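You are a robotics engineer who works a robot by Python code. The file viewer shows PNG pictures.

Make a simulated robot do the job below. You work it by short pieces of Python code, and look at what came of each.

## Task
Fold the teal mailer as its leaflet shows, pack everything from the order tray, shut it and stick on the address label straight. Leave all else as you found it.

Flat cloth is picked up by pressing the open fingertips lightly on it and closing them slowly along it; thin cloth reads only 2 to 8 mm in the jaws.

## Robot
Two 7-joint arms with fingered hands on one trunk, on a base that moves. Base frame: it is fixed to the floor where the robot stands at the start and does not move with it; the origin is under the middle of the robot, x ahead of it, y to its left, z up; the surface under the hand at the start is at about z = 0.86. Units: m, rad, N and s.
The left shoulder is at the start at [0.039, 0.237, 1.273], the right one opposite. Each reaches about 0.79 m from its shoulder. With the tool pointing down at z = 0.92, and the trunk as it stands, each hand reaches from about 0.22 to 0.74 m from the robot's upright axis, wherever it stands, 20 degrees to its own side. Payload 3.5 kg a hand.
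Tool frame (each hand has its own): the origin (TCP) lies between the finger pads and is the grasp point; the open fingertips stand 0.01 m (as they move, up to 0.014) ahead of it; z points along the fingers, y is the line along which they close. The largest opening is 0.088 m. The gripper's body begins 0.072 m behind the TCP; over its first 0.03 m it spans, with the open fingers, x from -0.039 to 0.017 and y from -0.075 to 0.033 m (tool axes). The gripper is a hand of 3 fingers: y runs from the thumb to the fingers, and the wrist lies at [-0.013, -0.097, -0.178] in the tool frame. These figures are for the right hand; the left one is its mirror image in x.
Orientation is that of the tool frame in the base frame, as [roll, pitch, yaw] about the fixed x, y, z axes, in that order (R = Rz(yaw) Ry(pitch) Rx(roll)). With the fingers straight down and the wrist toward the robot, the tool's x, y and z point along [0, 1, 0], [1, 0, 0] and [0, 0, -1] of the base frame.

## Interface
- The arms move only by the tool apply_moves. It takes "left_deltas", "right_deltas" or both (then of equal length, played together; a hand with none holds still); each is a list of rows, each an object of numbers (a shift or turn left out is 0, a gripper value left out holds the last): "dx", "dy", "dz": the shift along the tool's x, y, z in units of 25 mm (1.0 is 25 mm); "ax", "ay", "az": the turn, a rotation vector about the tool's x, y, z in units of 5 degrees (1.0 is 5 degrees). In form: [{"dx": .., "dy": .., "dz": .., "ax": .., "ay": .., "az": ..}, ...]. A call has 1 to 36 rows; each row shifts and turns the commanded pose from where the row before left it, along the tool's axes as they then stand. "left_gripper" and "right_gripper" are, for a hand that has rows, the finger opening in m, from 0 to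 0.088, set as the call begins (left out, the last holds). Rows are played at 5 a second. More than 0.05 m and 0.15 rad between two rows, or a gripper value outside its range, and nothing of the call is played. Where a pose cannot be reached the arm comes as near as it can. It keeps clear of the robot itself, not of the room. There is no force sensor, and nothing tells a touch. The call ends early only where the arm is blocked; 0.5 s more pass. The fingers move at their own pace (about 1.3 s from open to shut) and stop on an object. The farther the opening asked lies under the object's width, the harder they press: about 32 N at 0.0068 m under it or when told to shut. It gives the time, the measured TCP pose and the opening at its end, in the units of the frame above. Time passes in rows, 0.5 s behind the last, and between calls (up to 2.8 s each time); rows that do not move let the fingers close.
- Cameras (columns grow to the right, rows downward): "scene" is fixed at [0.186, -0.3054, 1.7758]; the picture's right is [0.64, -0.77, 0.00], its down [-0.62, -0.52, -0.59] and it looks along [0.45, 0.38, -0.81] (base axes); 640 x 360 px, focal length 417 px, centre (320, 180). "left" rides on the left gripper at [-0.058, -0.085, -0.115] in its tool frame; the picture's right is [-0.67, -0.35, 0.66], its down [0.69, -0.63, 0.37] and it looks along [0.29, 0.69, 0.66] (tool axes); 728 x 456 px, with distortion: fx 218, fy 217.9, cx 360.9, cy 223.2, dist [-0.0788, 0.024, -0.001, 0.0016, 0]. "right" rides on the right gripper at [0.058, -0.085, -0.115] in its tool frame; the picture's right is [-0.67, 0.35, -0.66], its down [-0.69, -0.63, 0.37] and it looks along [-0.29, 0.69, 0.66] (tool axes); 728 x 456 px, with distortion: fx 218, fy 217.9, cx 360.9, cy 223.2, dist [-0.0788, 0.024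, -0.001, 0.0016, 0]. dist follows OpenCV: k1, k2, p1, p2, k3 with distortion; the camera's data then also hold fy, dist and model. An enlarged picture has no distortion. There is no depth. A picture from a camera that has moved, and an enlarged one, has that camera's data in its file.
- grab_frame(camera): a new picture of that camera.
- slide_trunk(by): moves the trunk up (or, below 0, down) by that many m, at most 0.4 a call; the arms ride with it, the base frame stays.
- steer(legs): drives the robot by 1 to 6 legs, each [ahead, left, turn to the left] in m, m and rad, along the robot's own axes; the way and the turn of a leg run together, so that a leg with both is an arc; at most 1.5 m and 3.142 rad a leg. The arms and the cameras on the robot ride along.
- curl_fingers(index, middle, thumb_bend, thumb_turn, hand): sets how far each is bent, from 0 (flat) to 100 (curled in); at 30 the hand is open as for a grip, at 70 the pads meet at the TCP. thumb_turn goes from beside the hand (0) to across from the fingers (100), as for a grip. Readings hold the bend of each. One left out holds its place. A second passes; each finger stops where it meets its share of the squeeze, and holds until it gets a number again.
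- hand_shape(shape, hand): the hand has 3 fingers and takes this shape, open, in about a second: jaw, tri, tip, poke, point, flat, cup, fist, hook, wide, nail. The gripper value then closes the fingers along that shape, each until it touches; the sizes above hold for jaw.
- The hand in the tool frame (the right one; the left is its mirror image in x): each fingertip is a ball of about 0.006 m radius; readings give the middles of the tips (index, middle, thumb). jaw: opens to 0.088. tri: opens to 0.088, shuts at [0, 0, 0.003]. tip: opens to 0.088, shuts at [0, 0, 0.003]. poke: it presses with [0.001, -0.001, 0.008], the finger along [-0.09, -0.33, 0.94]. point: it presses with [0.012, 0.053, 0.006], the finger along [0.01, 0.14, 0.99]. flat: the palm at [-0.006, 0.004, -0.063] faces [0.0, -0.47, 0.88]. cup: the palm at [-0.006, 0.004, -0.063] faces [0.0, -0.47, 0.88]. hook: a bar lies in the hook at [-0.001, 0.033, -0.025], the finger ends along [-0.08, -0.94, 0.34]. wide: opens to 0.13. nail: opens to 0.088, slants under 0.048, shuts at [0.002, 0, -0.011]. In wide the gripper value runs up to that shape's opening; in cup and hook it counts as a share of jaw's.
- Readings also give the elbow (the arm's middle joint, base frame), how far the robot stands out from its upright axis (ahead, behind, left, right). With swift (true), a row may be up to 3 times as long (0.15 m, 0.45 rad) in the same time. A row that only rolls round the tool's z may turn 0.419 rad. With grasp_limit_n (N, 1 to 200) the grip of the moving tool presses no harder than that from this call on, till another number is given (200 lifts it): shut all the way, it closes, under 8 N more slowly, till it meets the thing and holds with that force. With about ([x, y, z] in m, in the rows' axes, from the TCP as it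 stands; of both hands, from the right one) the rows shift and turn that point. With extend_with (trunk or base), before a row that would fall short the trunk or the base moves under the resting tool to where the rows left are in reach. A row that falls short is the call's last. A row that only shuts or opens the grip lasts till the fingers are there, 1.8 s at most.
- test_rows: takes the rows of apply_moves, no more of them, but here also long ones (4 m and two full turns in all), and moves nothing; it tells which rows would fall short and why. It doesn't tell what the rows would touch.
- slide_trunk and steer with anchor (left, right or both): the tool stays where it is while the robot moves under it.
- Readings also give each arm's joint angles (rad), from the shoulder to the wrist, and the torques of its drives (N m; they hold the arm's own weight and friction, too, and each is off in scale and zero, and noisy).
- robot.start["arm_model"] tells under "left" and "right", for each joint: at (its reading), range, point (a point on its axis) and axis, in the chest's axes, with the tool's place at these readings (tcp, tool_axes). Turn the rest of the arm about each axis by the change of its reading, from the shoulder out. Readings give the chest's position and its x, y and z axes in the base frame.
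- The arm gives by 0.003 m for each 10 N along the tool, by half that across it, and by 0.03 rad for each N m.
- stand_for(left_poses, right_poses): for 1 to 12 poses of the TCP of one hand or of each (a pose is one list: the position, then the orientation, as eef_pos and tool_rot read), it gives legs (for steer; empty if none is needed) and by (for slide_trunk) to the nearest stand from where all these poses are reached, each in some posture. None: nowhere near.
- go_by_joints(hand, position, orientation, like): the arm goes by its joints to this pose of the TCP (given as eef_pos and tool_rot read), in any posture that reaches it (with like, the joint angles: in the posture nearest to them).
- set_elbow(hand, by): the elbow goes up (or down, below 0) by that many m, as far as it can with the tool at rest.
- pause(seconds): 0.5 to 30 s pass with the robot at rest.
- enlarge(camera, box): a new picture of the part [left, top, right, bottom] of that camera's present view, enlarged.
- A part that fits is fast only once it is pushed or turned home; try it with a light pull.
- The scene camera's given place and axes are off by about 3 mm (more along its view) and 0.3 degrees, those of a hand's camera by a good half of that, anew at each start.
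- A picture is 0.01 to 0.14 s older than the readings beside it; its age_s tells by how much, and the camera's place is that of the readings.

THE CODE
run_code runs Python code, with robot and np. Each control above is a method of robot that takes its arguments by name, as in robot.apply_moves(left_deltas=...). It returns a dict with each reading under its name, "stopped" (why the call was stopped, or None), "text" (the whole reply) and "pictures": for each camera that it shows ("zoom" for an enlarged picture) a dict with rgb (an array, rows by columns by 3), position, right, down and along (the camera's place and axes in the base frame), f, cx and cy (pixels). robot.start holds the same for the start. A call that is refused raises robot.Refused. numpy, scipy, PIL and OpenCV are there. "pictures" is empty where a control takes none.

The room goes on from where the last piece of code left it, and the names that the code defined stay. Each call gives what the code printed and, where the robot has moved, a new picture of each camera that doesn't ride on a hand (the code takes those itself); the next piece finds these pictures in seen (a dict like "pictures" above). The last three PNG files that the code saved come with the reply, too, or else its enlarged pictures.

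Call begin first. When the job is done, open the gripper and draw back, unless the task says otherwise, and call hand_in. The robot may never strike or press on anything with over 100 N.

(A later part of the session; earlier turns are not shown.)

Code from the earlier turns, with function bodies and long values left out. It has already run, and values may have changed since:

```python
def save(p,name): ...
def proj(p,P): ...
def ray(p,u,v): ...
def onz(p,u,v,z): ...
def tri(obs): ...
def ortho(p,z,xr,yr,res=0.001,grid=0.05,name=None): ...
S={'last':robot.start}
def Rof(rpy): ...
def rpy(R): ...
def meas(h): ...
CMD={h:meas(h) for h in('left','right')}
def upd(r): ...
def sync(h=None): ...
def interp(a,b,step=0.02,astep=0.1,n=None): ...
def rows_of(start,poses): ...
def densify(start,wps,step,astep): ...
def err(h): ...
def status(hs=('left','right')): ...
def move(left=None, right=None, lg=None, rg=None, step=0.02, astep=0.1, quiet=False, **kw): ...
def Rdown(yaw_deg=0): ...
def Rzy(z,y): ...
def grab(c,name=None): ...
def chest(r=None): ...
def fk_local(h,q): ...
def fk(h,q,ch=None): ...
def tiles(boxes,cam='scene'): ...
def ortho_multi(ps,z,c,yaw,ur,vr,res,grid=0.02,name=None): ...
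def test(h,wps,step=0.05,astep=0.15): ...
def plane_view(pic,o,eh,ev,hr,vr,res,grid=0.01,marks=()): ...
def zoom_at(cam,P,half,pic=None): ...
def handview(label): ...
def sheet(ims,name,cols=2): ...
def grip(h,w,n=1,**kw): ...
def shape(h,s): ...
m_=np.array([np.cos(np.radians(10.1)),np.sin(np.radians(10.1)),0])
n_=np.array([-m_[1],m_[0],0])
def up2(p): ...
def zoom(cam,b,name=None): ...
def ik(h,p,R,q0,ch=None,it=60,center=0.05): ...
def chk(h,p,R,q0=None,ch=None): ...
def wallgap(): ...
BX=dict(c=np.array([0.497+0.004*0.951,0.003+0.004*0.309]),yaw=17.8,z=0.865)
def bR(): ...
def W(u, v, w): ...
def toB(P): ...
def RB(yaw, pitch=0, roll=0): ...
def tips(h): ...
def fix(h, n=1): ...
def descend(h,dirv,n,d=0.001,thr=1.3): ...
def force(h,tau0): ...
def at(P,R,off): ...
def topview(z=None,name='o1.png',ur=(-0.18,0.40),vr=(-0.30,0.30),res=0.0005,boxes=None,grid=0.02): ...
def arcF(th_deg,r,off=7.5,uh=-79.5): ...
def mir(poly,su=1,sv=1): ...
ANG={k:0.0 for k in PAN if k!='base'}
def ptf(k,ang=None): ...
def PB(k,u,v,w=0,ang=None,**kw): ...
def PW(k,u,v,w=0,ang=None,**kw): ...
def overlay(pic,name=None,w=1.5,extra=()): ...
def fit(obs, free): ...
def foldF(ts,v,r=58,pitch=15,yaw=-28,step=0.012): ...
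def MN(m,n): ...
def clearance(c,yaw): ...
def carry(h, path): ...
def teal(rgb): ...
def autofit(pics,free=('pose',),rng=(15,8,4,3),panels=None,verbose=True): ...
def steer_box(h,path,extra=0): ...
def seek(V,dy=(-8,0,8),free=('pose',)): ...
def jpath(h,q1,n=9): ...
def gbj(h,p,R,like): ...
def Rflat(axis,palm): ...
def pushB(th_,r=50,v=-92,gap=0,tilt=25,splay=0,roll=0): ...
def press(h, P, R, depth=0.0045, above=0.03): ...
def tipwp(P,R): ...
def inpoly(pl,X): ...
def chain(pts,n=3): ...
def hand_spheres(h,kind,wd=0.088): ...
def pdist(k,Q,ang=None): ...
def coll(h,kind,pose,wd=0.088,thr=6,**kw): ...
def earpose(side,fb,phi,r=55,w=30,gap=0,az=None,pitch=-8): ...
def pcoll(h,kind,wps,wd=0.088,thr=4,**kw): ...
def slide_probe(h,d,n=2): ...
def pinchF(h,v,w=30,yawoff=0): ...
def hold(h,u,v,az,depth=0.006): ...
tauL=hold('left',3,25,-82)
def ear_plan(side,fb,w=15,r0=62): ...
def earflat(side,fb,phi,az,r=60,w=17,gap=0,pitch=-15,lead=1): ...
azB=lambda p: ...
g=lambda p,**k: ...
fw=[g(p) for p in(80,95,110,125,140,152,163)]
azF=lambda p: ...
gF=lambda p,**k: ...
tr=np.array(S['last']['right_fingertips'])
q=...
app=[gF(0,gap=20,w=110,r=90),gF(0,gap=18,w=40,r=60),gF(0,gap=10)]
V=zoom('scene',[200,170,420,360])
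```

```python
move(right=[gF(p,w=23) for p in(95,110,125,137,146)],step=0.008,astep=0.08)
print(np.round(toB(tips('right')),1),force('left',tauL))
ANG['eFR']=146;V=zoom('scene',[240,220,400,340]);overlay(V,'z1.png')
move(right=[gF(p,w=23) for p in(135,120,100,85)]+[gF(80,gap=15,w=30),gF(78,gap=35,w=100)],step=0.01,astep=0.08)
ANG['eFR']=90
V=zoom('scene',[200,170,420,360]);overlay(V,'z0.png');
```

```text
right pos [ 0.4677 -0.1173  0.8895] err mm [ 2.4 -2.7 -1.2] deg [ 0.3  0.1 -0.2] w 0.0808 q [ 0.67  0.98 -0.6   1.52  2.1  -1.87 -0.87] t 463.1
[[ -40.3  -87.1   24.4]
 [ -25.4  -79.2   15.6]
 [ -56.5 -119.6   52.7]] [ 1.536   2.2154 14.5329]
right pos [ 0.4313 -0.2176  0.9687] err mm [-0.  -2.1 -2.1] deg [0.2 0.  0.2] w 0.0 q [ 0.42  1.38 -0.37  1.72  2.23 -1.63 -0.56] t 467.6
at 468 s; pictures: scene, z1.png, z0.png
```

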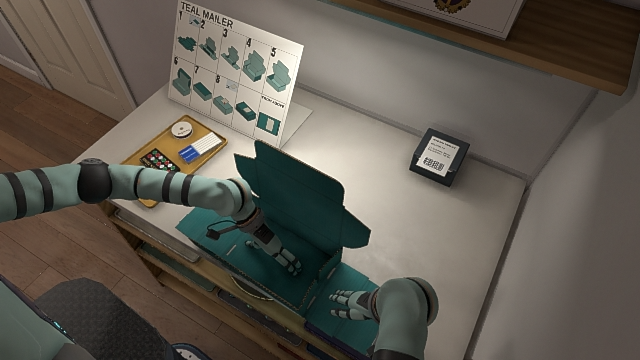

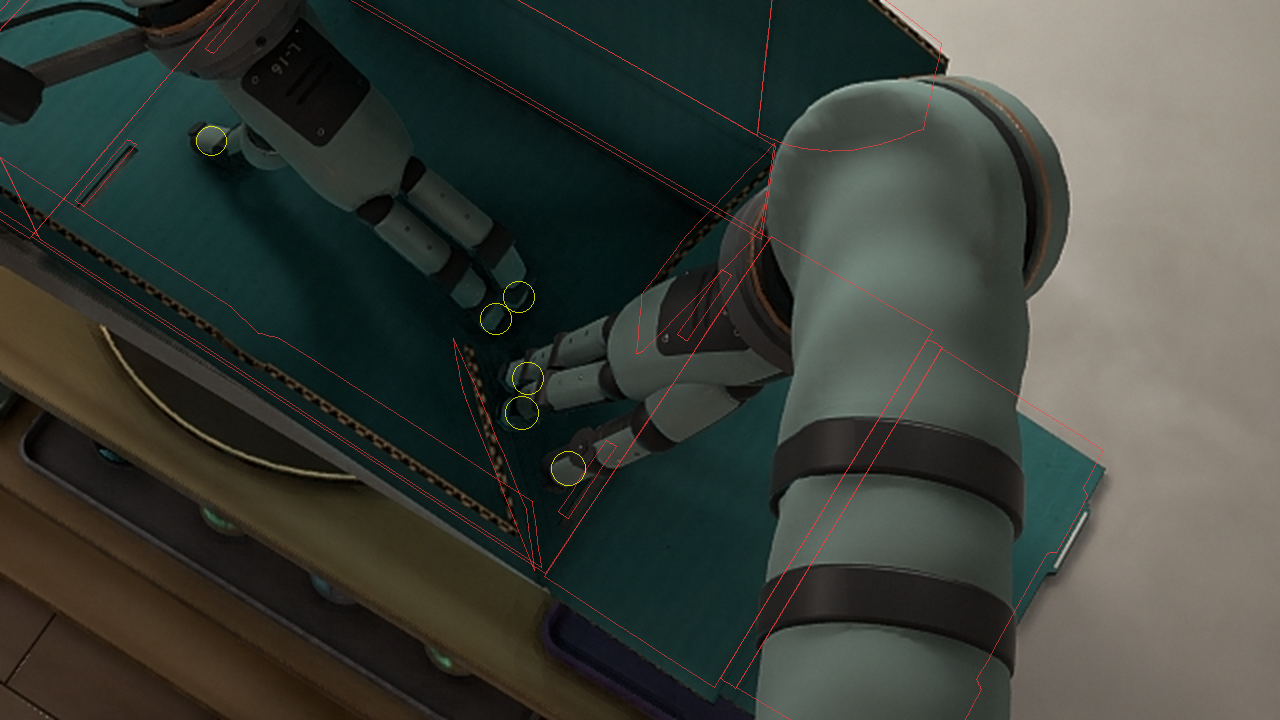

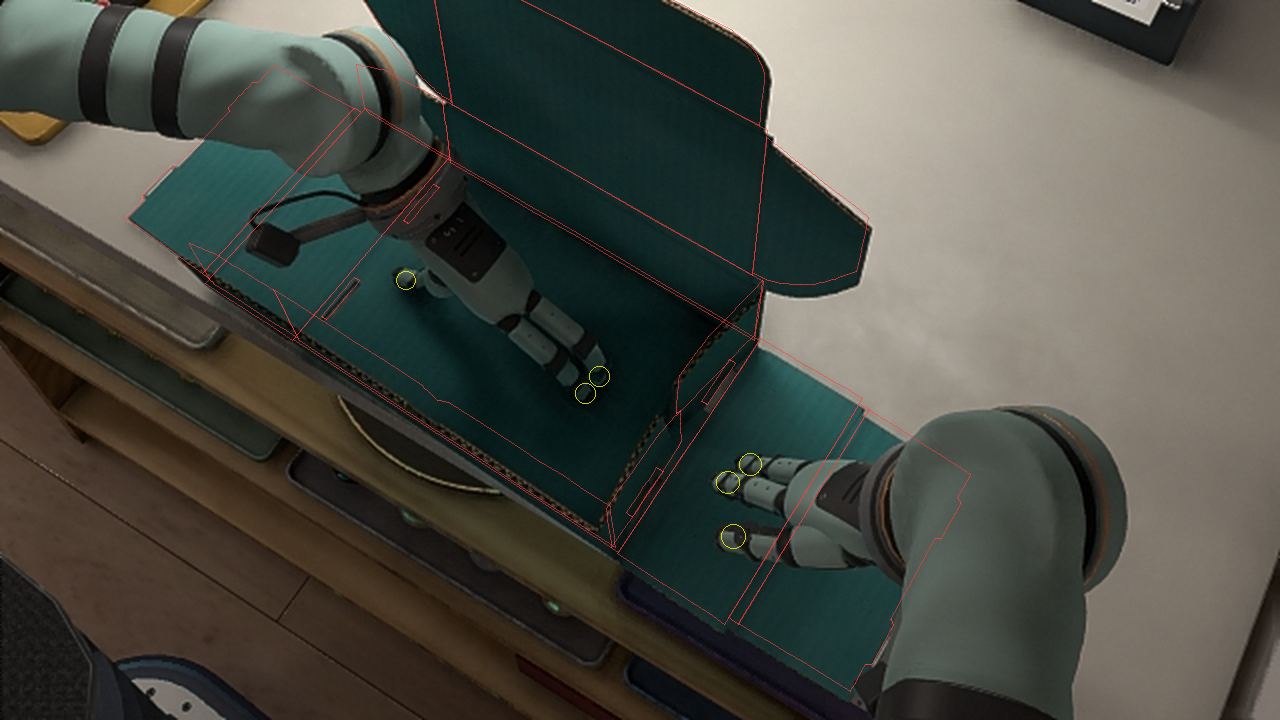

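```python
ANG['F']=79;ANG['eFR']=95
p,R=CMD['left'];move(left=[(p+[0,0,0.12],R),(W(-40,230,150),RB(-60,-10))],quiet=True)
p,R=CMD['right'];move(right=[(p+[0,0,0.05],R)],quiet=True)
shape('left','flat');shape('right','wide');upd(robot.pause(seconds=0.6));sync()
V=zoom('scene',[130,120,450,360]);autofit(V);overlay(V,'z0.png')
print(S['last']['left_fingertips'],S['last']['right_fingertips'])
tauR=hold('right',-3,-16,84,depth=0.008);print(wallgap())
Rp=grab('right');overlay(Rp,'r.png');Lp=grab('left');overlay(Lp,'l.png');
```

```text
autofit [0.4522 0.0413] 6.15 {} n 267 med 0.85
[[-0.0094, 0.0811, -0.0212], [0.0079, 0.0894, -0.0166], [-0.0336, 0.047, -0.0395]] [[0.0045, 0.0696, -0.0133], [-0.009, 0.0704, -0.0112], [-0.0002, -0.0713, -0.0133]]
hold right force [ 0.5 -2.1 10.7] tips [[0.2, 53.4, 7.5], [13.8, 54.7, 5.6], [-10.8, -86.6, 5.9]] m [0.456 0.47  0.436] err [0.6 0.  5.7]
0.14456196651215952
at 481 s; pictures: scene, z0.png, r.png, l.png
```

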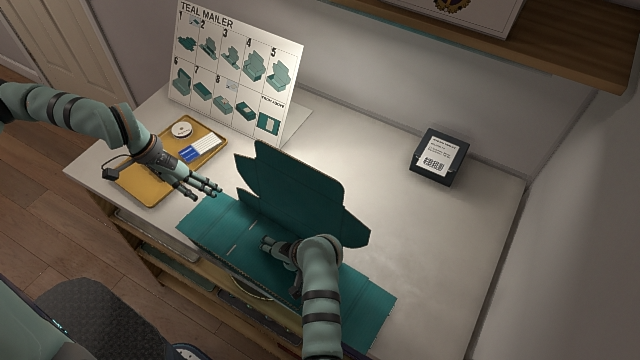

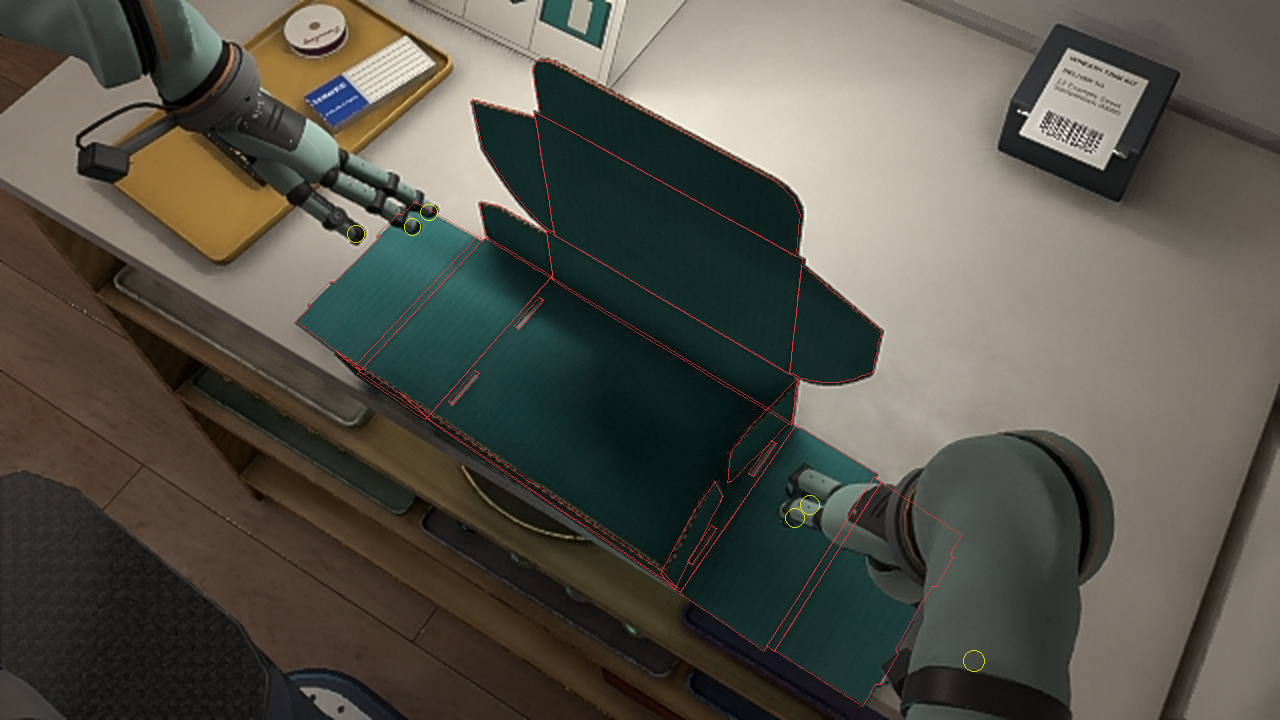

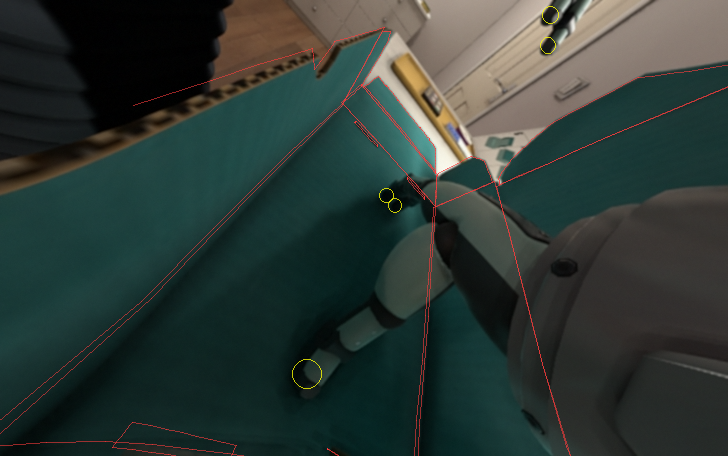

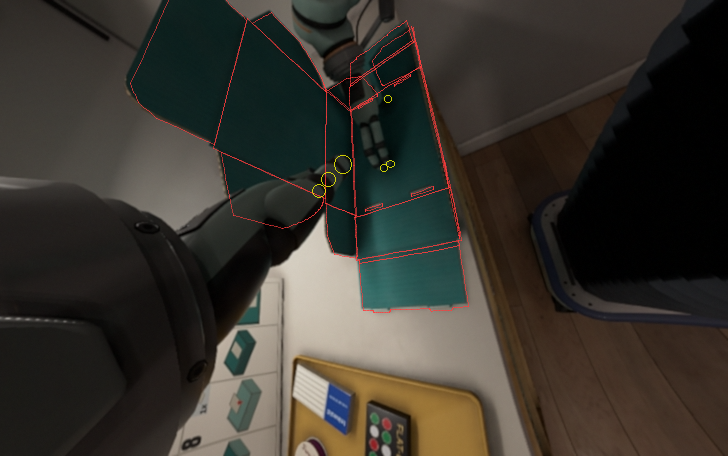

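```python
move(right=[(CMD['right'][0]+[0,0,-0.002],None)],quiet=True);print(force('right',tauR))
gL=lambda p,**k:earflat(1,'B',p,azB(p),r=k.pop('r',np.interp(p,[0,30,60,100,170],[64,62,60,62,64])),w=k.pop('w',21),**k)
q=S['last']['left_joint angles'];tl=np.array(S['last']['left_fingertips'])
for phi in(0,15,30,60,90,120,150):
    ps=gL(phi);print(phi,coll('left','flat',ps,eBL=phi),np.round(toB(ps[0]+tl@ps[1].T),0).tolist(),end=' ');q=chk('left',*ps,q)
app=[gL(0,r=115,gap=14,w=110),gL(0,r=100,gap=14),gL(0,gap=9)]
print(test('left',app+[gL(p) for p in(0,30,60,90,120,150)]));pcoll('left','flat',app)
```

```text
[-0.871  -3.2241 17.1537]
0 ['index-eBL:1'] [[88.0, 189.0, 23.0], [104.0, 179.0, 17.0], [69.0, 221.0, 50.0]] left q [ 1.12  0.4  -0.77  0.85  1.85 -1.71 -0.74] err 0.0 0.0 margin 0.8 elbow [0.279 0.46  1.107]
15 ['index-eBL:2'] [[70.0, 189.0, 24.0], [87.0, 181.0, 18.0], [47.0, 218.0, 51.0]] left q [ 1.01  0.5  -0.79  1.14  1.8  -1.67 -0.48] err 0.0 0.0 margin 0.9 elbow [0.258 0.496 1.089]
30 ['index-eBL:2'] [[53.0, 183.0, 26.0], [71.0, 178.0, 19.0], [26.0, 209.0, 52.0]] left q [ 0.97  0.59 -0.85  1.36  1.76 -1.58 -0.26] err 0.0 0.0 margin 0.99 elbow [0.243 0.523 1.087]
60 ['index-eBL:3'] [[25.0, 161.0, 27.0], [43.0, 159.0, 21.0], [-6.0, 182.0, 54.0]] left q [ 0.96  0.67 -0.97  1.6   1.64 -1.47  0.09] err 0.0 0.0 margin 0.91 elbow [0.234 0.541 1.091]
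90 ['index-eBL:4', 'middle-eBL:3'] [[10.0, 128.0, 29.0], [28.0, 128.0, 22.0], [-23.0, 145.0, 55.0]] left q [ 1.01  0.64 -1.07  1.71  1.53 -1.42  0.39] err 0.0 0.0 margin 0.81 elbow [0.243 0.532 1.097]
120 ['middle-eBL:3'] [[12.0, 97.0, 28.0], [30.0, 100.0, 22.0], [-23.0, 109.0, 55.0]] left q [ 1.06  0.58 -1.15  1.71  1.44 -1.41  0.65] err 0.0 0.0 margin 0.8 elbow [0.258 0.511 1.101]
150 ['middle-eBL:2'] [[28.0, 69.0, 27.0], [46.0, 75.0, 21.0], [-9.0, 76.0, 54.0]] left q [ 1.12  0.48 -1.2   1.65  1.38 -1.43  0.89] err 0.0 0.0 margin 0.87 elbow [0.272 0.48  1.105]
every row is in reach
left fingertips at the last pose, as now bent (base frame): [[0.476, 0.113, 0.889], [0.493, 0.121, 0.882], [0.438, 0.114, 0.915]]
at 482 s; pictures: scene
```

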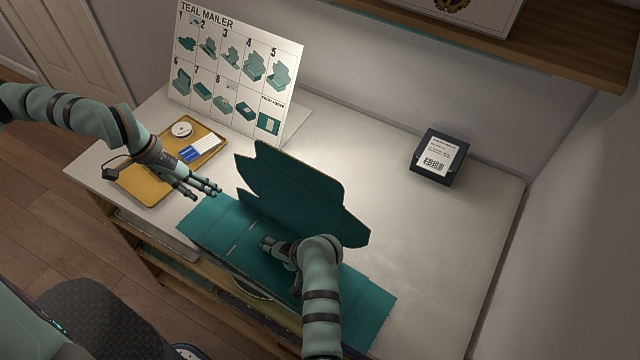

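```python
gL=lambda p,**k:earflat(1,'B',p,azB(p),r=k.pop('r',np.interp(p,[0,30,60,100,170],[58,58,59,61,63])),w=k.pop('w',19+min(p,30)/10),**k)
app=[gL(0,r=115,gap=14,w=110),gL(0,r=100,gap=14),gL(0,gap=9)]
move(left=app[:2]);fix('left')
move(left=app[2:]+[gL(p) for p in(0,15,30,45,60,80)],step=0.008,astep=0.08)
ANG['eBL']=80;c0,y0=BX['c'].copy(),BX['yaw']
V=zoom('scene',[130,120,450,360]);autofit(V,panels=['IL','IR','SL','SR','F','base']);overlay(V,'z0.png')
if abs(BX['yaw']-y0)<2.5 and np.linalg.norm(BX['c']-c0)<0.006:
    move(left=[gL(p) for p in(95,110,125,137,146)],step=0.008,astep=0.08)
    ANG['eBL']=146;V=zoom('scene',[190,180,350,300]);overlay(V,'z1.png')
    move(left=[gL(p) for p in(135,120,100,85)]+[gL(80,gap=15,w=30),gL(78,gap=35,w=100)],step=0.01,astep=0.08)
    ANG['eBL']=92;V=zoom('scene',[160,160,380,320]);overlay(V,'z2.png')
```

```text
left pos [0.5473 0.3591 0.8862] err mm [2.8 0.3 3. ] deg [-0.1  0.2  0.5] w 0.0807 q [ 1.19  0.48 -0.97  0.77  2.04 -1.61 -0.86] t 485.5
left pos [0.4217 0.2601 0.8892] err mm [-0.8 -0.7 -3.1] deg [ 0.2 -0.4 -0. ] w 0.0 q [ 1.06  0.7  -1.16  1.71  1.56 -1.33  0.32] t 492.8
autofit [0.4523 0.0417] 6.26 {} n 215 med 0.83
left pos [0.4132 0.1817 0.8891] err mm [-4.6 -2.1 -3.5] deg [-0.1 -0.1 -0. ] w 0.0807 q [ 1.12  0.51 -1.22  1.69  1.38 -1.42  0.9 ] t 495.9
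left pos [0.4329 0.2982 0.9672] err mm [-1.  -0.6 -3.7] deg [-0.3 -0.1  0.1] w 0.0807 q [ 1.18  0.86 -1.09  1.79  1.8  -1.41  0.3 ] t 500.6
at 501 s; pictures: scene, z0.png, z1.png, z2.png
```

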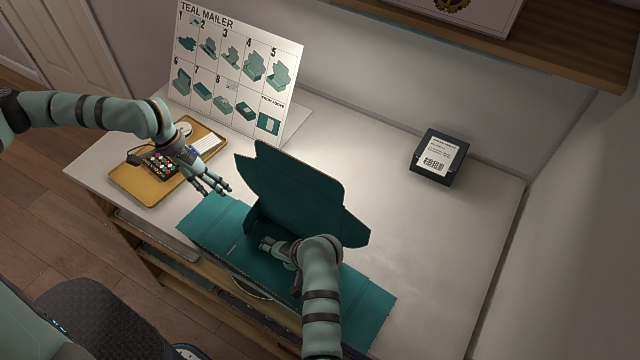

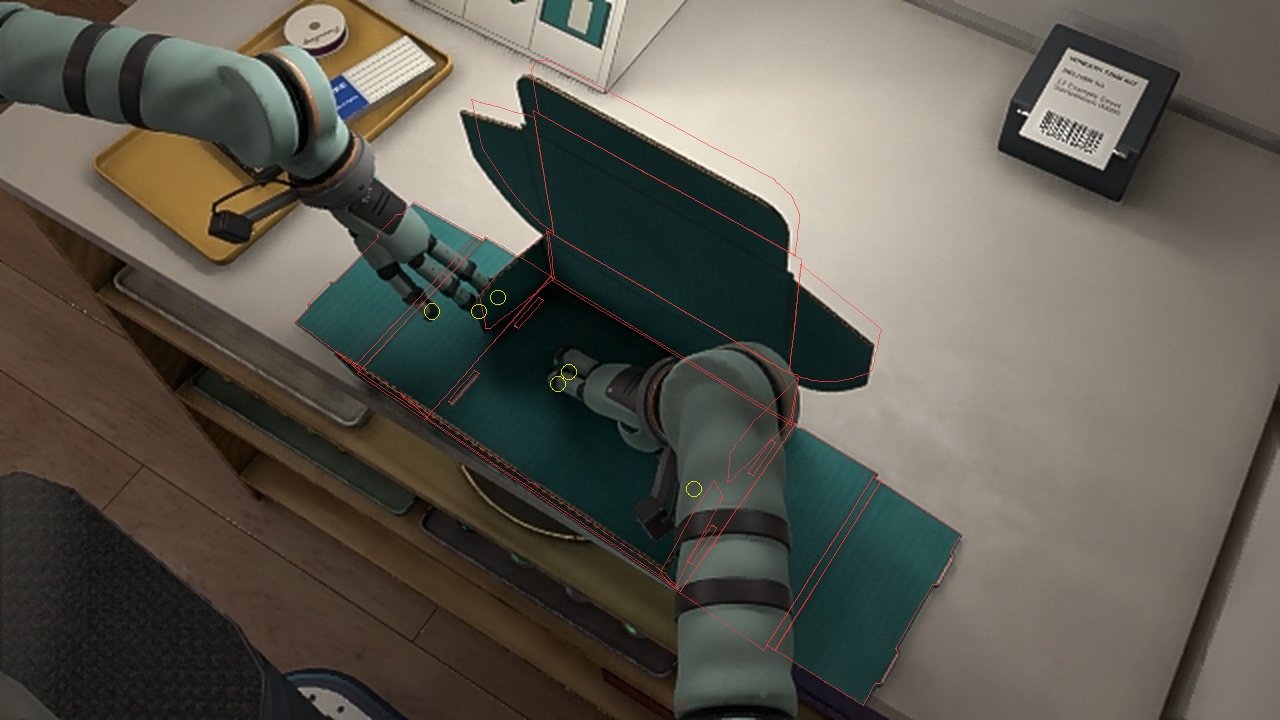

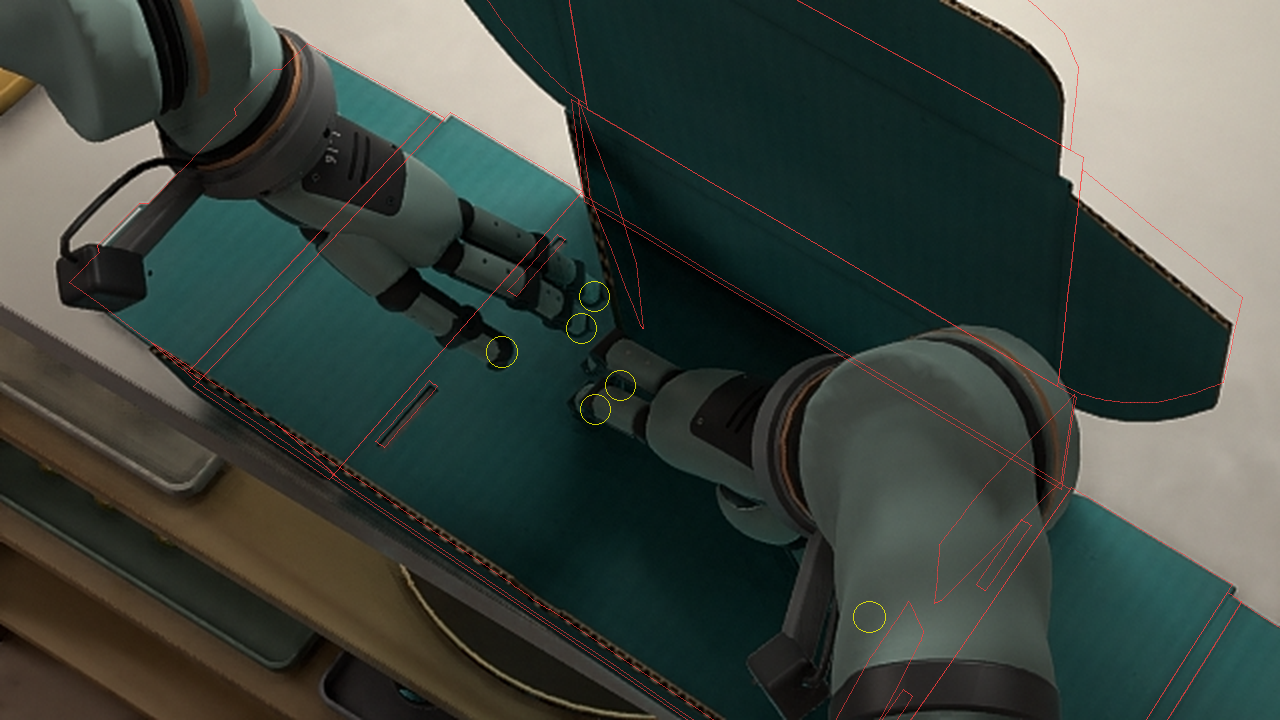

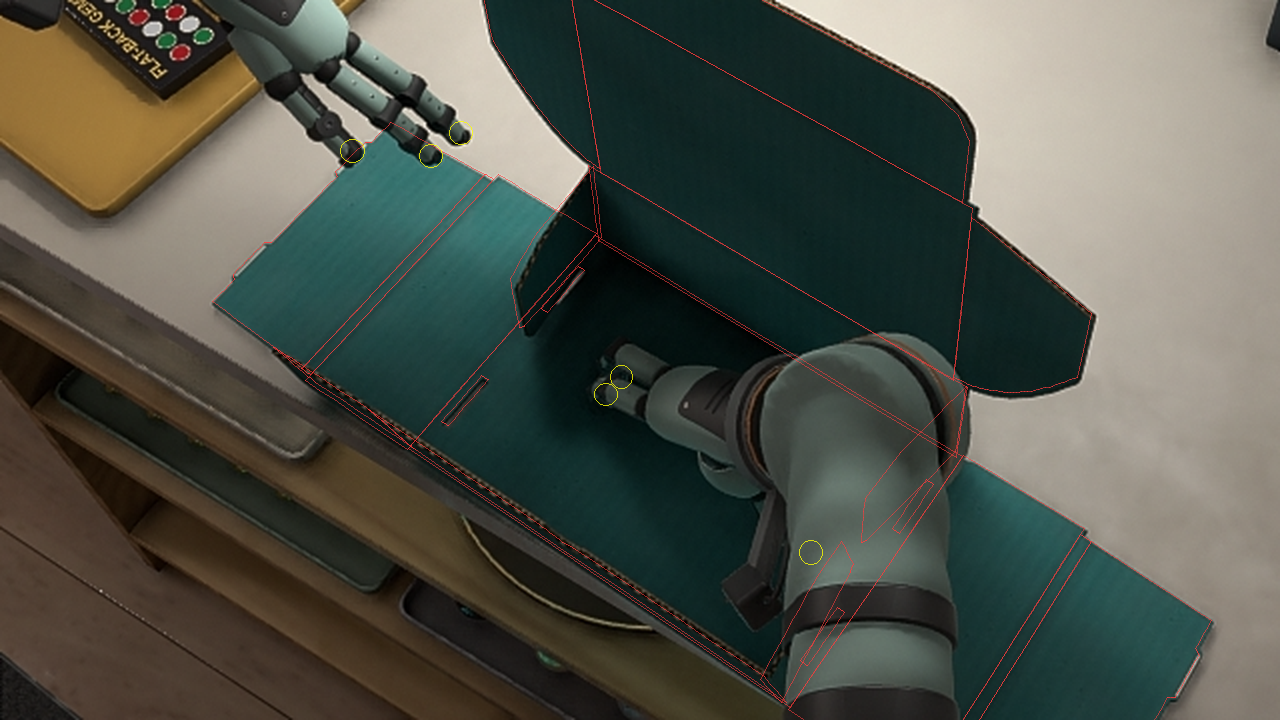

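```python
ANG['eBL']=96;ANG['F']=82
gFL=lambda p,**k:earflat(1,'F',p,azF(p),r=k.pop('r',np.interp(p,[0,60,100,170],[53,55,58,60])),w=k.pop('w',19+min(p,30)/10),**k)
ANG['F']=78;app=[gFL(0,gap=22,w=110,r=90),gFL(0,gap=18,w=40,r=60),gFL(0,gap=10)];pcoll('left','flat',app);ANG['F']=87
print(test('left',app+[gFL(p) for p in(0,30,60,90,120,140)]))
for phi in(0,60,120,140): print(coll('left','flat',gFL(phi),eFL=phi))
move(left=app[:2]);fix('left')
move(left=app[2:]+[gFL(p) for p in(0,15,30,45,60,80)],step=0.008,astep=0.08)
ANG['eFL']=80;c0,y0=BX['c'].copy(),BX['yaw']
V=zoom('scene',[130,120,450,360]);autofit(V,panels=['IL','IR','SL','SR']);overlay(V,'z0.png')
if abs(BX['yaw']-y0)<2.5 and np.linalg.norm(BX['c']-c0)<0.006:
    move(left=[gFL(p) for p in(95,110,125,135,142)],step=0.008,astep=0.08)
    ANG['eFL']=142;V=zoom('scene',[170,200,330,320]);overlay(V,'z1.png')
    move(left=[gFL(p) for p in(135,120,100,85)]+[gFL(80,gap=15,w=30),gFL(78,gap=45,w=110)],step=0.01,astep=0.08)
    ANG['eFL']=92;V=zoom('scene',[160,160,380,320]);overlay(V,'z2.png')
```

```text
left hand would fall short: row 1 (row 1: joint 4 at its end (1 is at the shoulder); short by 0.042 m and 0.105 rad; another posture of the arm reaches the last pose; with extend_with the robot looks for a place from which the rows are in reach)
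left fingertips at the last pose, as now bent (base frame): [[0.398, 0.122, 0.885], [0.416, 0.112, 0.879], [0.379, 0.154, 0.911]]
['middle-eFL:3']
['middle-eFL:3']
['index-eFL:3', 'middle-eFL:2']
['index-eFL:3', 'middle-eFL:6']
left pos [0.2585 0.2855 0.962 ] err mm [17.8 29.5 63.4] deg [-0.4 -0.1 -6.4] w 0.0807 q [ 0.88  0.93 -1.02  2.51  1.49 -1.8   1.38] t 502.9
left pos [0.3817 0.2617 0.8906] err mm [-0.3  1.5 -0.8] deg [0.1 0.  0.1] w 0.0807 q [ 0.94  0.72 -1.06  1.86  1.56 -1.45  0.3 ] t 508.7
autofit [0.4517 0.0417] 6.12 {} n 162 med 0.49
left pos [0.4262 0.2037 0.8878] err mm [ 1.8  1.4 -1.6] deg [ 0.4 -0.1  0.2] w 0.0 q [ 1.09  0.45 -1.07  1.46  1.82 -1.56 -0.32] t 511.6
left pos [0.3635 0.303  0.9802] err mm [2.5 1.7 0.1] deg [ 0.4 -0.2  0.1] w 0.0 q [ 1.07  0.95 -0.99  2.07  1.81 -1.53  0.4 ] t 516.3
at 516 s; pictures: scene, z0.png, z1.png, z2.png
```

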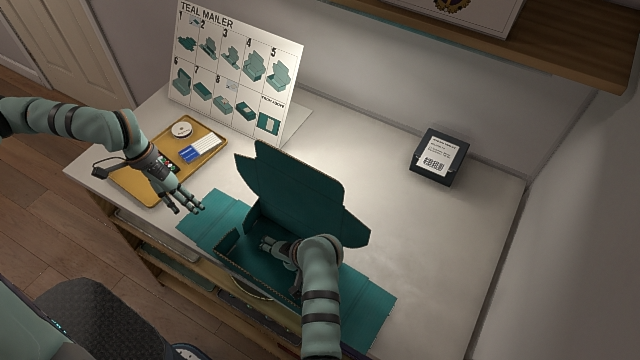

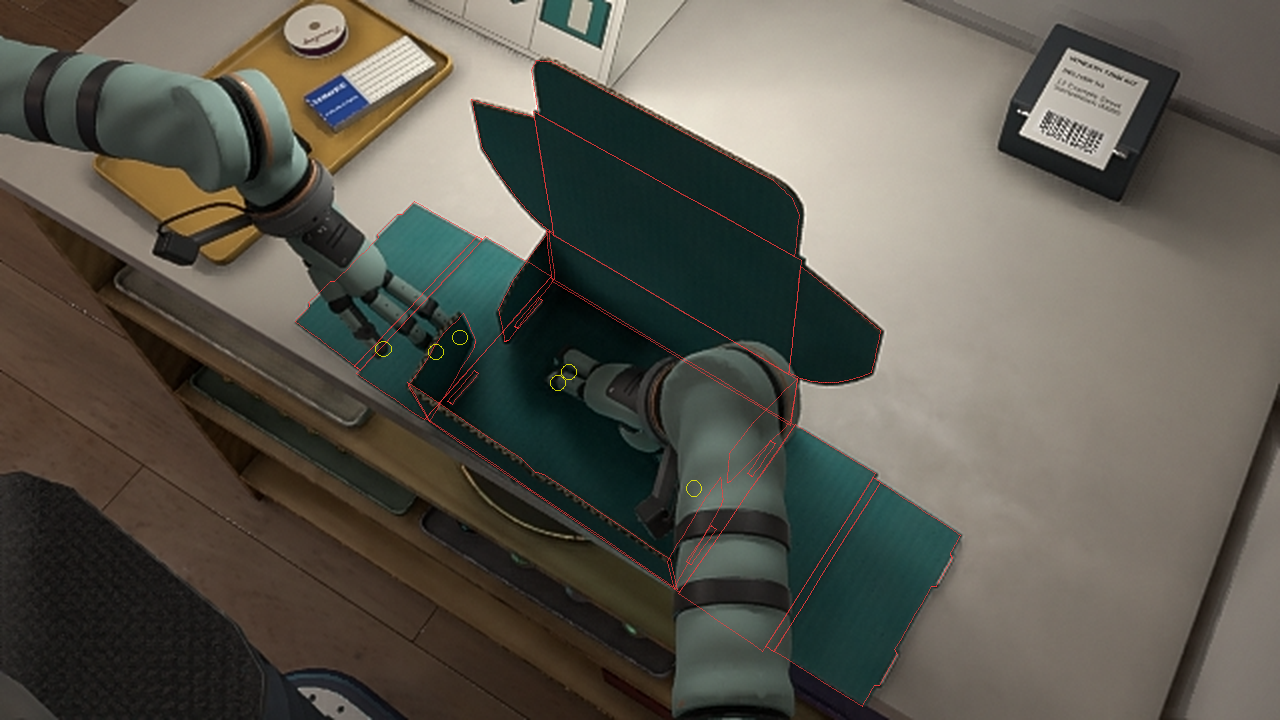

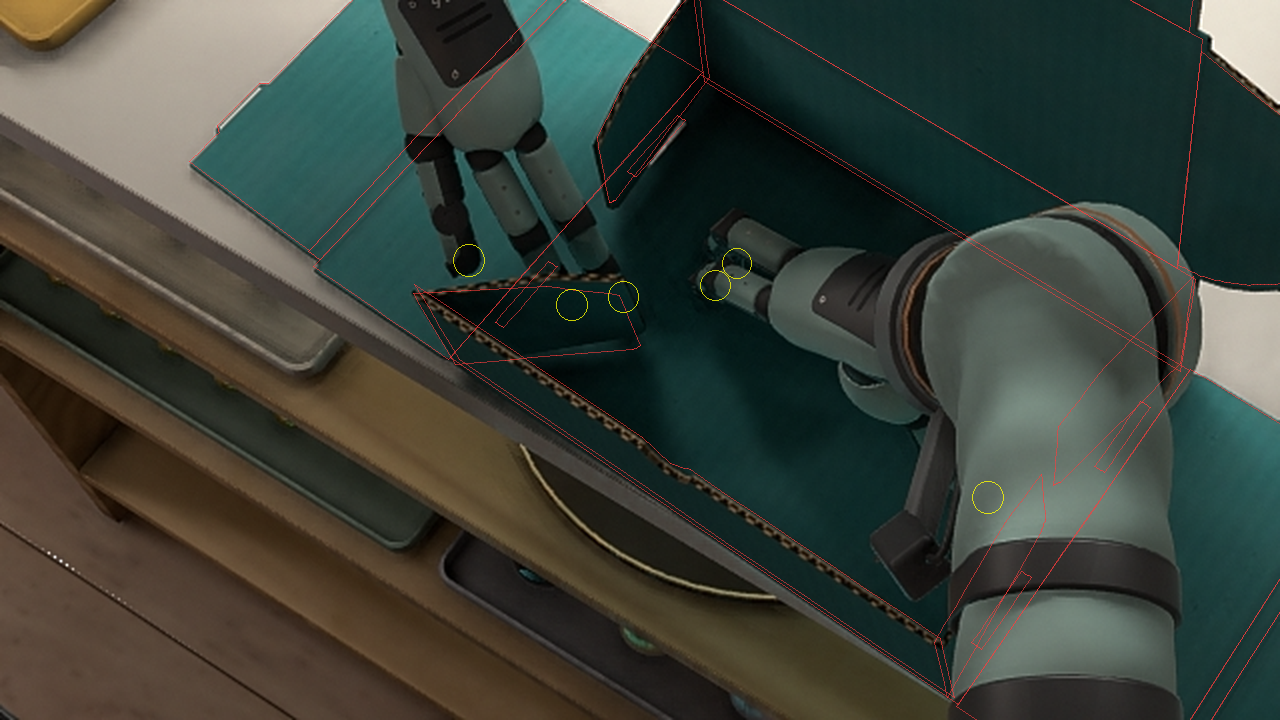

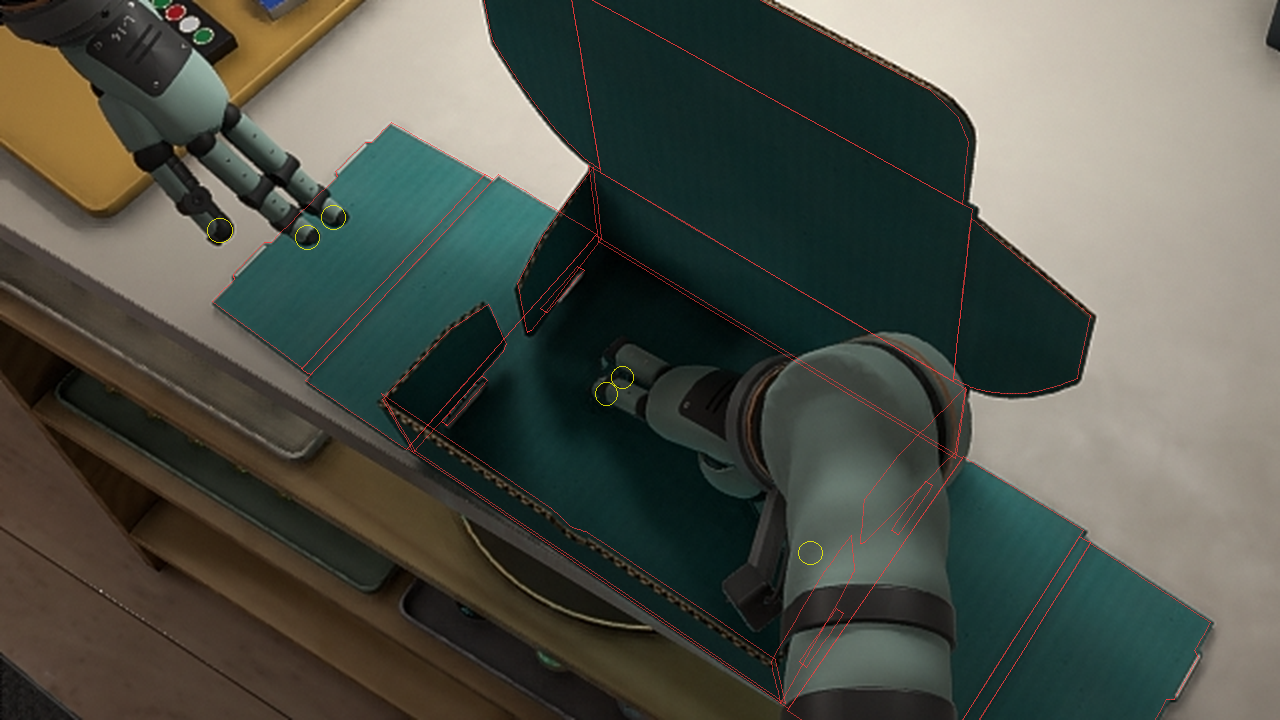

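```python
_move=move
def move(left=None,right=None,tol=0.014,**kw):
    r=_move(left=left,right=right,**kw)
    if r.get('stopped'): raise RuntimeError('stopped: '+str(r['stopped']))
    for h,w in(('left',left),('right',right)):
        if w is not None:
            e,a=err(h)
            if np.linalg.norm(e)>tol*1000 or np.linalg.norm(a)>4:
                print([l for l in r['text'].split('\n') if 'short' in l]);sync(h);raise RuntimeError(f'{h} off by {e} {a}')
    return r
ANG['F']=84
p,R=CMD['right'];move(right=[(p+[0,0,0.12],R),(W(-10,-170,140),RB(60))],quiet=True)
shape('left','jaw');grip('left',0.045);sync('left')
p,R=CMD['left'];move(left=[([0.35,0.2,1.01],RB(-25))],quiet=True)
pinchF('left',40,w=35)
ok=steer_box('left',[(MN(0.412,-0.03),11.5)])
V=zoom('scene',[130,140,450,360]);autofit(V,rng=(25,15,8,4,3));overlay(V,'z0.png');print(clearance(BX['c'],BX['yaw']),BX['c']@m_[:2],BX['c']@n_[:2])
print(W(-80,180,0)@m_,W(-80,-180,0)@m_)
```

```text
pinch 0.0001
left pos [0.323  0.0634 0.8953] err mm [ 1.1 -2.  -2. ] deg [ 0.  -0.1  0.2] w 0.0001 q [ 1.25  0.02 -1.5   1.74  1.39 -2.32  2.87] t 533.6
autofit [0.408  0.0495] 15.94 {} n 116 med 0.81
{'leaf': 0.253, 'disp': 0.345, 'tray': 0.059, 'wall': 0.197, 'mmin': 0.31} 0.41036976526825375 -0.022828218889090545
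0.3124564940779744 0.34911471994099463
at 534 s; pictures: scene, z0.png
```

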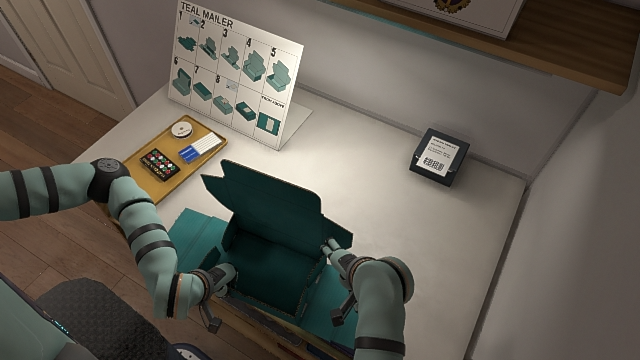

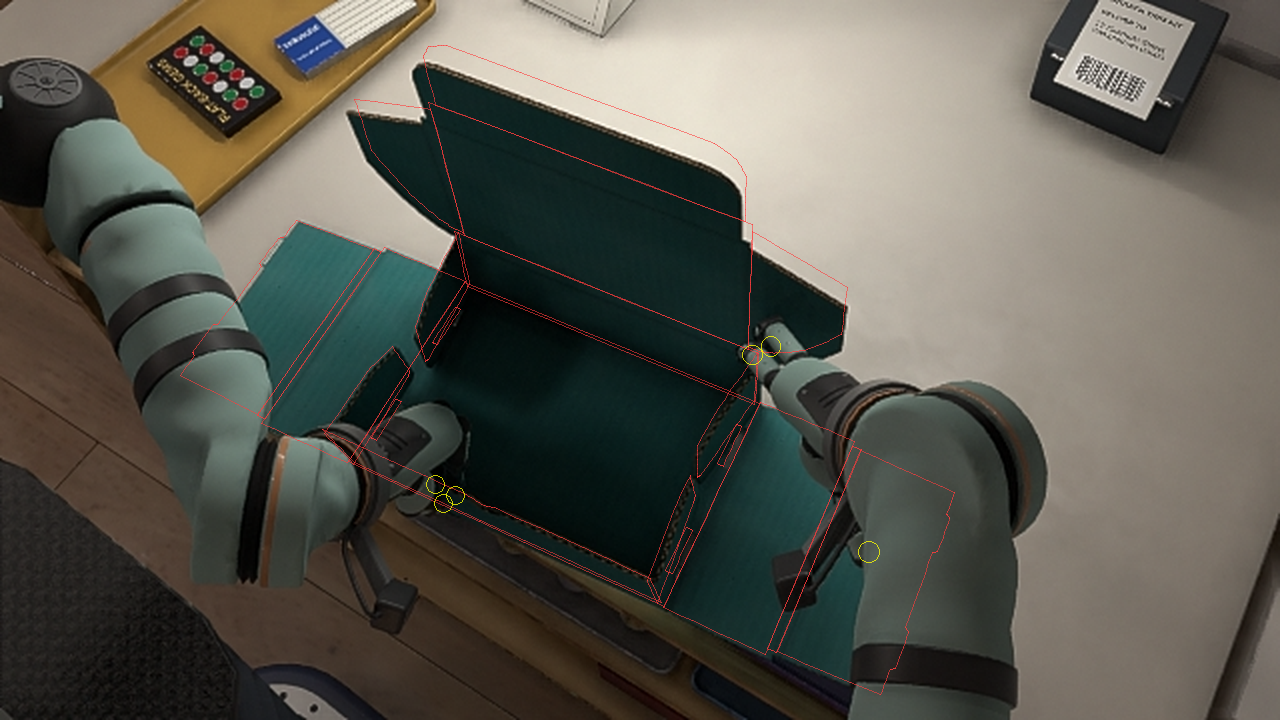

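```python
move(right=[(W(-40,-200,150),RB(50))],quiet=True)
ok=steer_box('left',[(MN(0.412,-0.025),8)])
V=zoom('scene',[130,140,450,360]);autofit(V,rng=(25,15,8,4,3),panels=['IL','IR','SL','SR']);print(W(-80,180,0)@m_,W(-80,-180,0)@m_)
grip('left',0.04);p,R=CMD['left'];move(left=[(p+[0,0,0.08],R),([0.30,0.27,1.02],Rdown(-25))],quiet=True)
V=zoom('scene',[130,140,450,360]);autofit(V,panels=['IL','IR','SL','SR']);overlay(V,'z0.png');print(clearance(BX['c'],BX['yaw']),W(-80,180,0)@m_,W(-80,-180,0)@m_)
```

```text
left pos [0.3265 0.0735 0.8965] err mm [-0.4 -1.8 -0.8] deg [ 0.2 -0.   0.2] w 0.0001 q [ 1.25  0.1  -1.5   1.82  1.27 -2.18  2.66] t 535.7
autofit [0.4094 0.0506] 12.94 {} n 79 med 0.26
0.32307895381767937 0.3409269587587505
['left hand out of reach, approached as far as the arm can: row 14 (row 14: joint 4, 6 at its end (1 is at the shoulder); short by 0.01 m and 0.017 rad)']
Traceback (most recent call last):
  File "code89", line 4, in <module>
    grip('left',0.04);p,R=CMD['left'];move(left=[(p+[0,0,0.08],R),([0.30,0.27,1.02],Rdown(-25))],quiet=True)
                                      ~~~~^^^^^^^^^^^^^^^^^^^^^^^^^^^^^^^^^^^^^^^^^^^^^^^^^^^^^^^^^^^^^^^^^^
  File "code88", line 9, in move
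    print([l for l in r['text'].split('\n') if 'short' in l]);sync(h);raise RuntimeError(f'{h} off by {e} {a}')
                                                                      ^^^^^^^^^^^^^^^^^^^^^^^^^^^^^^^^^^^^^^^^^
RuntimeError: left off by [  4.4 -27.4  -6.2] [0.0358 0.084  3.8122]
at 541 s; pictures: scene, 470_zoom.png
```

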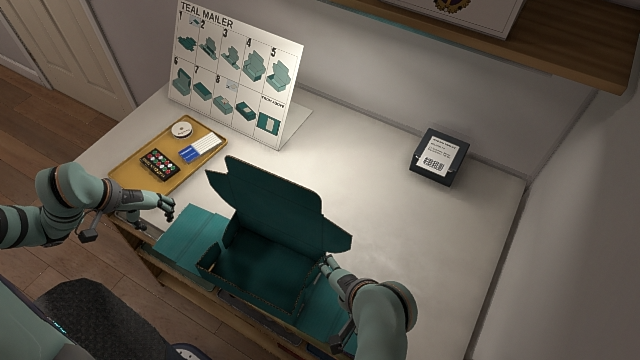

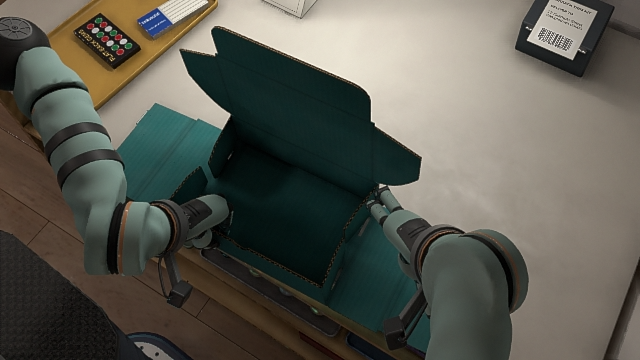

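```python
r=upd(robot.steer(legs=[[-0.085,0.0,0.0]]));sync();print(r['robot x, y, heading'],wallgap())
shape('left','flat');upd(robot.pause(seconds=0.6));sync('left');tl=np.array(S['last']['left_fingertips'])
V=zoom('scene',[130,140,450,360]);autofit(V,panels=['IL','IR','SL','SR']);overlay(V,'z0.png');print(W(-80,180,0)@m_,W(-80,-180,0)@m_)
def sidepose(side,th_,u,r=50,gap=0,az=25,pitch=20,roll=0):
    h='left' if side>0 else 'right';k='SL' if side>0 else 'SR'
    t=np.array(S['last'][h+'_fingertips'])[0]
    P=PB(k,u,side*(123+r),-(7.5+gap),**{k:th_})
    return at(W(*P),RB(-side*az,pitch,roll),t)
q=S['last']['left_joint angles']
for th_,u,gap,az,pit in((0,-95,14,20,22),(0,-64,10,20,22),(15,-60,4,22,20),(30,-52,1,28,15),(50,-40,0,36,10),(70,-35,0,42,5),(90,-30,0,48,0)):
    ps=sidepose(1,th_,u,gap=gap,az=az,pitch=pit);print(th_,coll('left','flat',ps,SL=th_),np.round(toB(ps[0]+tl@ps[1].T),0).tolist(),end=' ');q=chk('left',*ps,q)
```

```text
[-0.0962, 0.1411, 0.1] 0.048117032664843865
autofit [0.4082 0.0509] 12.74 {} n 136 med 0.38
0.32255661925085183 0.3391513258074829
0 [] [[-95.0, 173.0, -21.0], [-80.0, 187.0, -21.0], [-139.0, 163.0, -14.0]] left q [ 0.01  0.44 -1.04  2.03 -0.39 -1.19  1.45] err 0.0 0.0 margin 0.49 elbow [-0.102  0.487  0.938]
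0 ['index-SL:5', 'middle-SL:-0', 'middle-spL:-0', 'middle-IL:2'] [[-64.0, 173.0, -17.0], [-49.0, 187.0, -17.0], [-108.0, 163.0, -10.0]] left q [ 0.03  0.4  -0.95  1.99 -0.32 -1.13  1.34] err 0.0 0.0 margin 0.52 elbow [-0.091  0.479  0.935]
15 ['index-SL:-1', 'middle-SL:0', 'middle-spL:-2', 'middle-IL:-2'] [[-60.0, 174.0, 2.0], [-44.0, 188.0, 2.0], [-104.0, 166.0, 11.0]] left q [ 0.04  0.42 -0.9   2.08 -0.16 -1.18  1.22] err 0.0 0.0 margin 0.43 elbow [-0.088  0.484  0.937]
30 ['index-SL:-6', 'index-spL:-2', 'index-IL:3', 'middle-SL:3', 'middle-spL:1', 'middle-IL:-1'] [[-52.0, 171.0, 18.0], [-35.0, 182.0, 17.0], [-96.0, 166.0, 30.0]] left q [ 0.11  0.46 -0.83  2.16  0.15 -1.28  1.06] err 0.0 0.0 margin 0.36 elbow [-0.064  0.498  0.943]
50 ['index-SL:2', 'index-spL:1', 'index-IL:2', 'thumb-SL:-2'] [[-40.0, 161.0, 33.0], [-22.0, 170.0, 32.0], [-83.0, 162.0, 49.0]] left q [ 0.25  0.51 -0.78  2.17  0.49 -1.38  0.94] err 0.0 0.0 margin 0.34 elbow [-0.02   0.516  0.958]
70 ['index-SL:2', 'thumb-SL:-2', 'thumb-spL:0', 'thumb-IL:6'] [[-35.0, 147.0, 44.0], [-16.0, 155.0, 42.0], [-77.0, 152.0, 63.0]] left q [ 0.41  0.55 -0.79  2.15  0.75 -1.49  0.94] err 0.0 0.0 margin 0.36 elbow [0.025 0.526 0.979]
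90 ['index-SL:2'] [[-30.0, 131.0, 50.0], [-10.0, 136.0, 47.0], [-70.0, 138.0, 71.0]] left q [ 0.61  0.61 -0.86  2.09  0.97 -1.51  0.95] err 0.0 0.0 margin 0.43 elbow [0.076 0.535 1.013]
at 544 s; pictures: scene, z0.png
```

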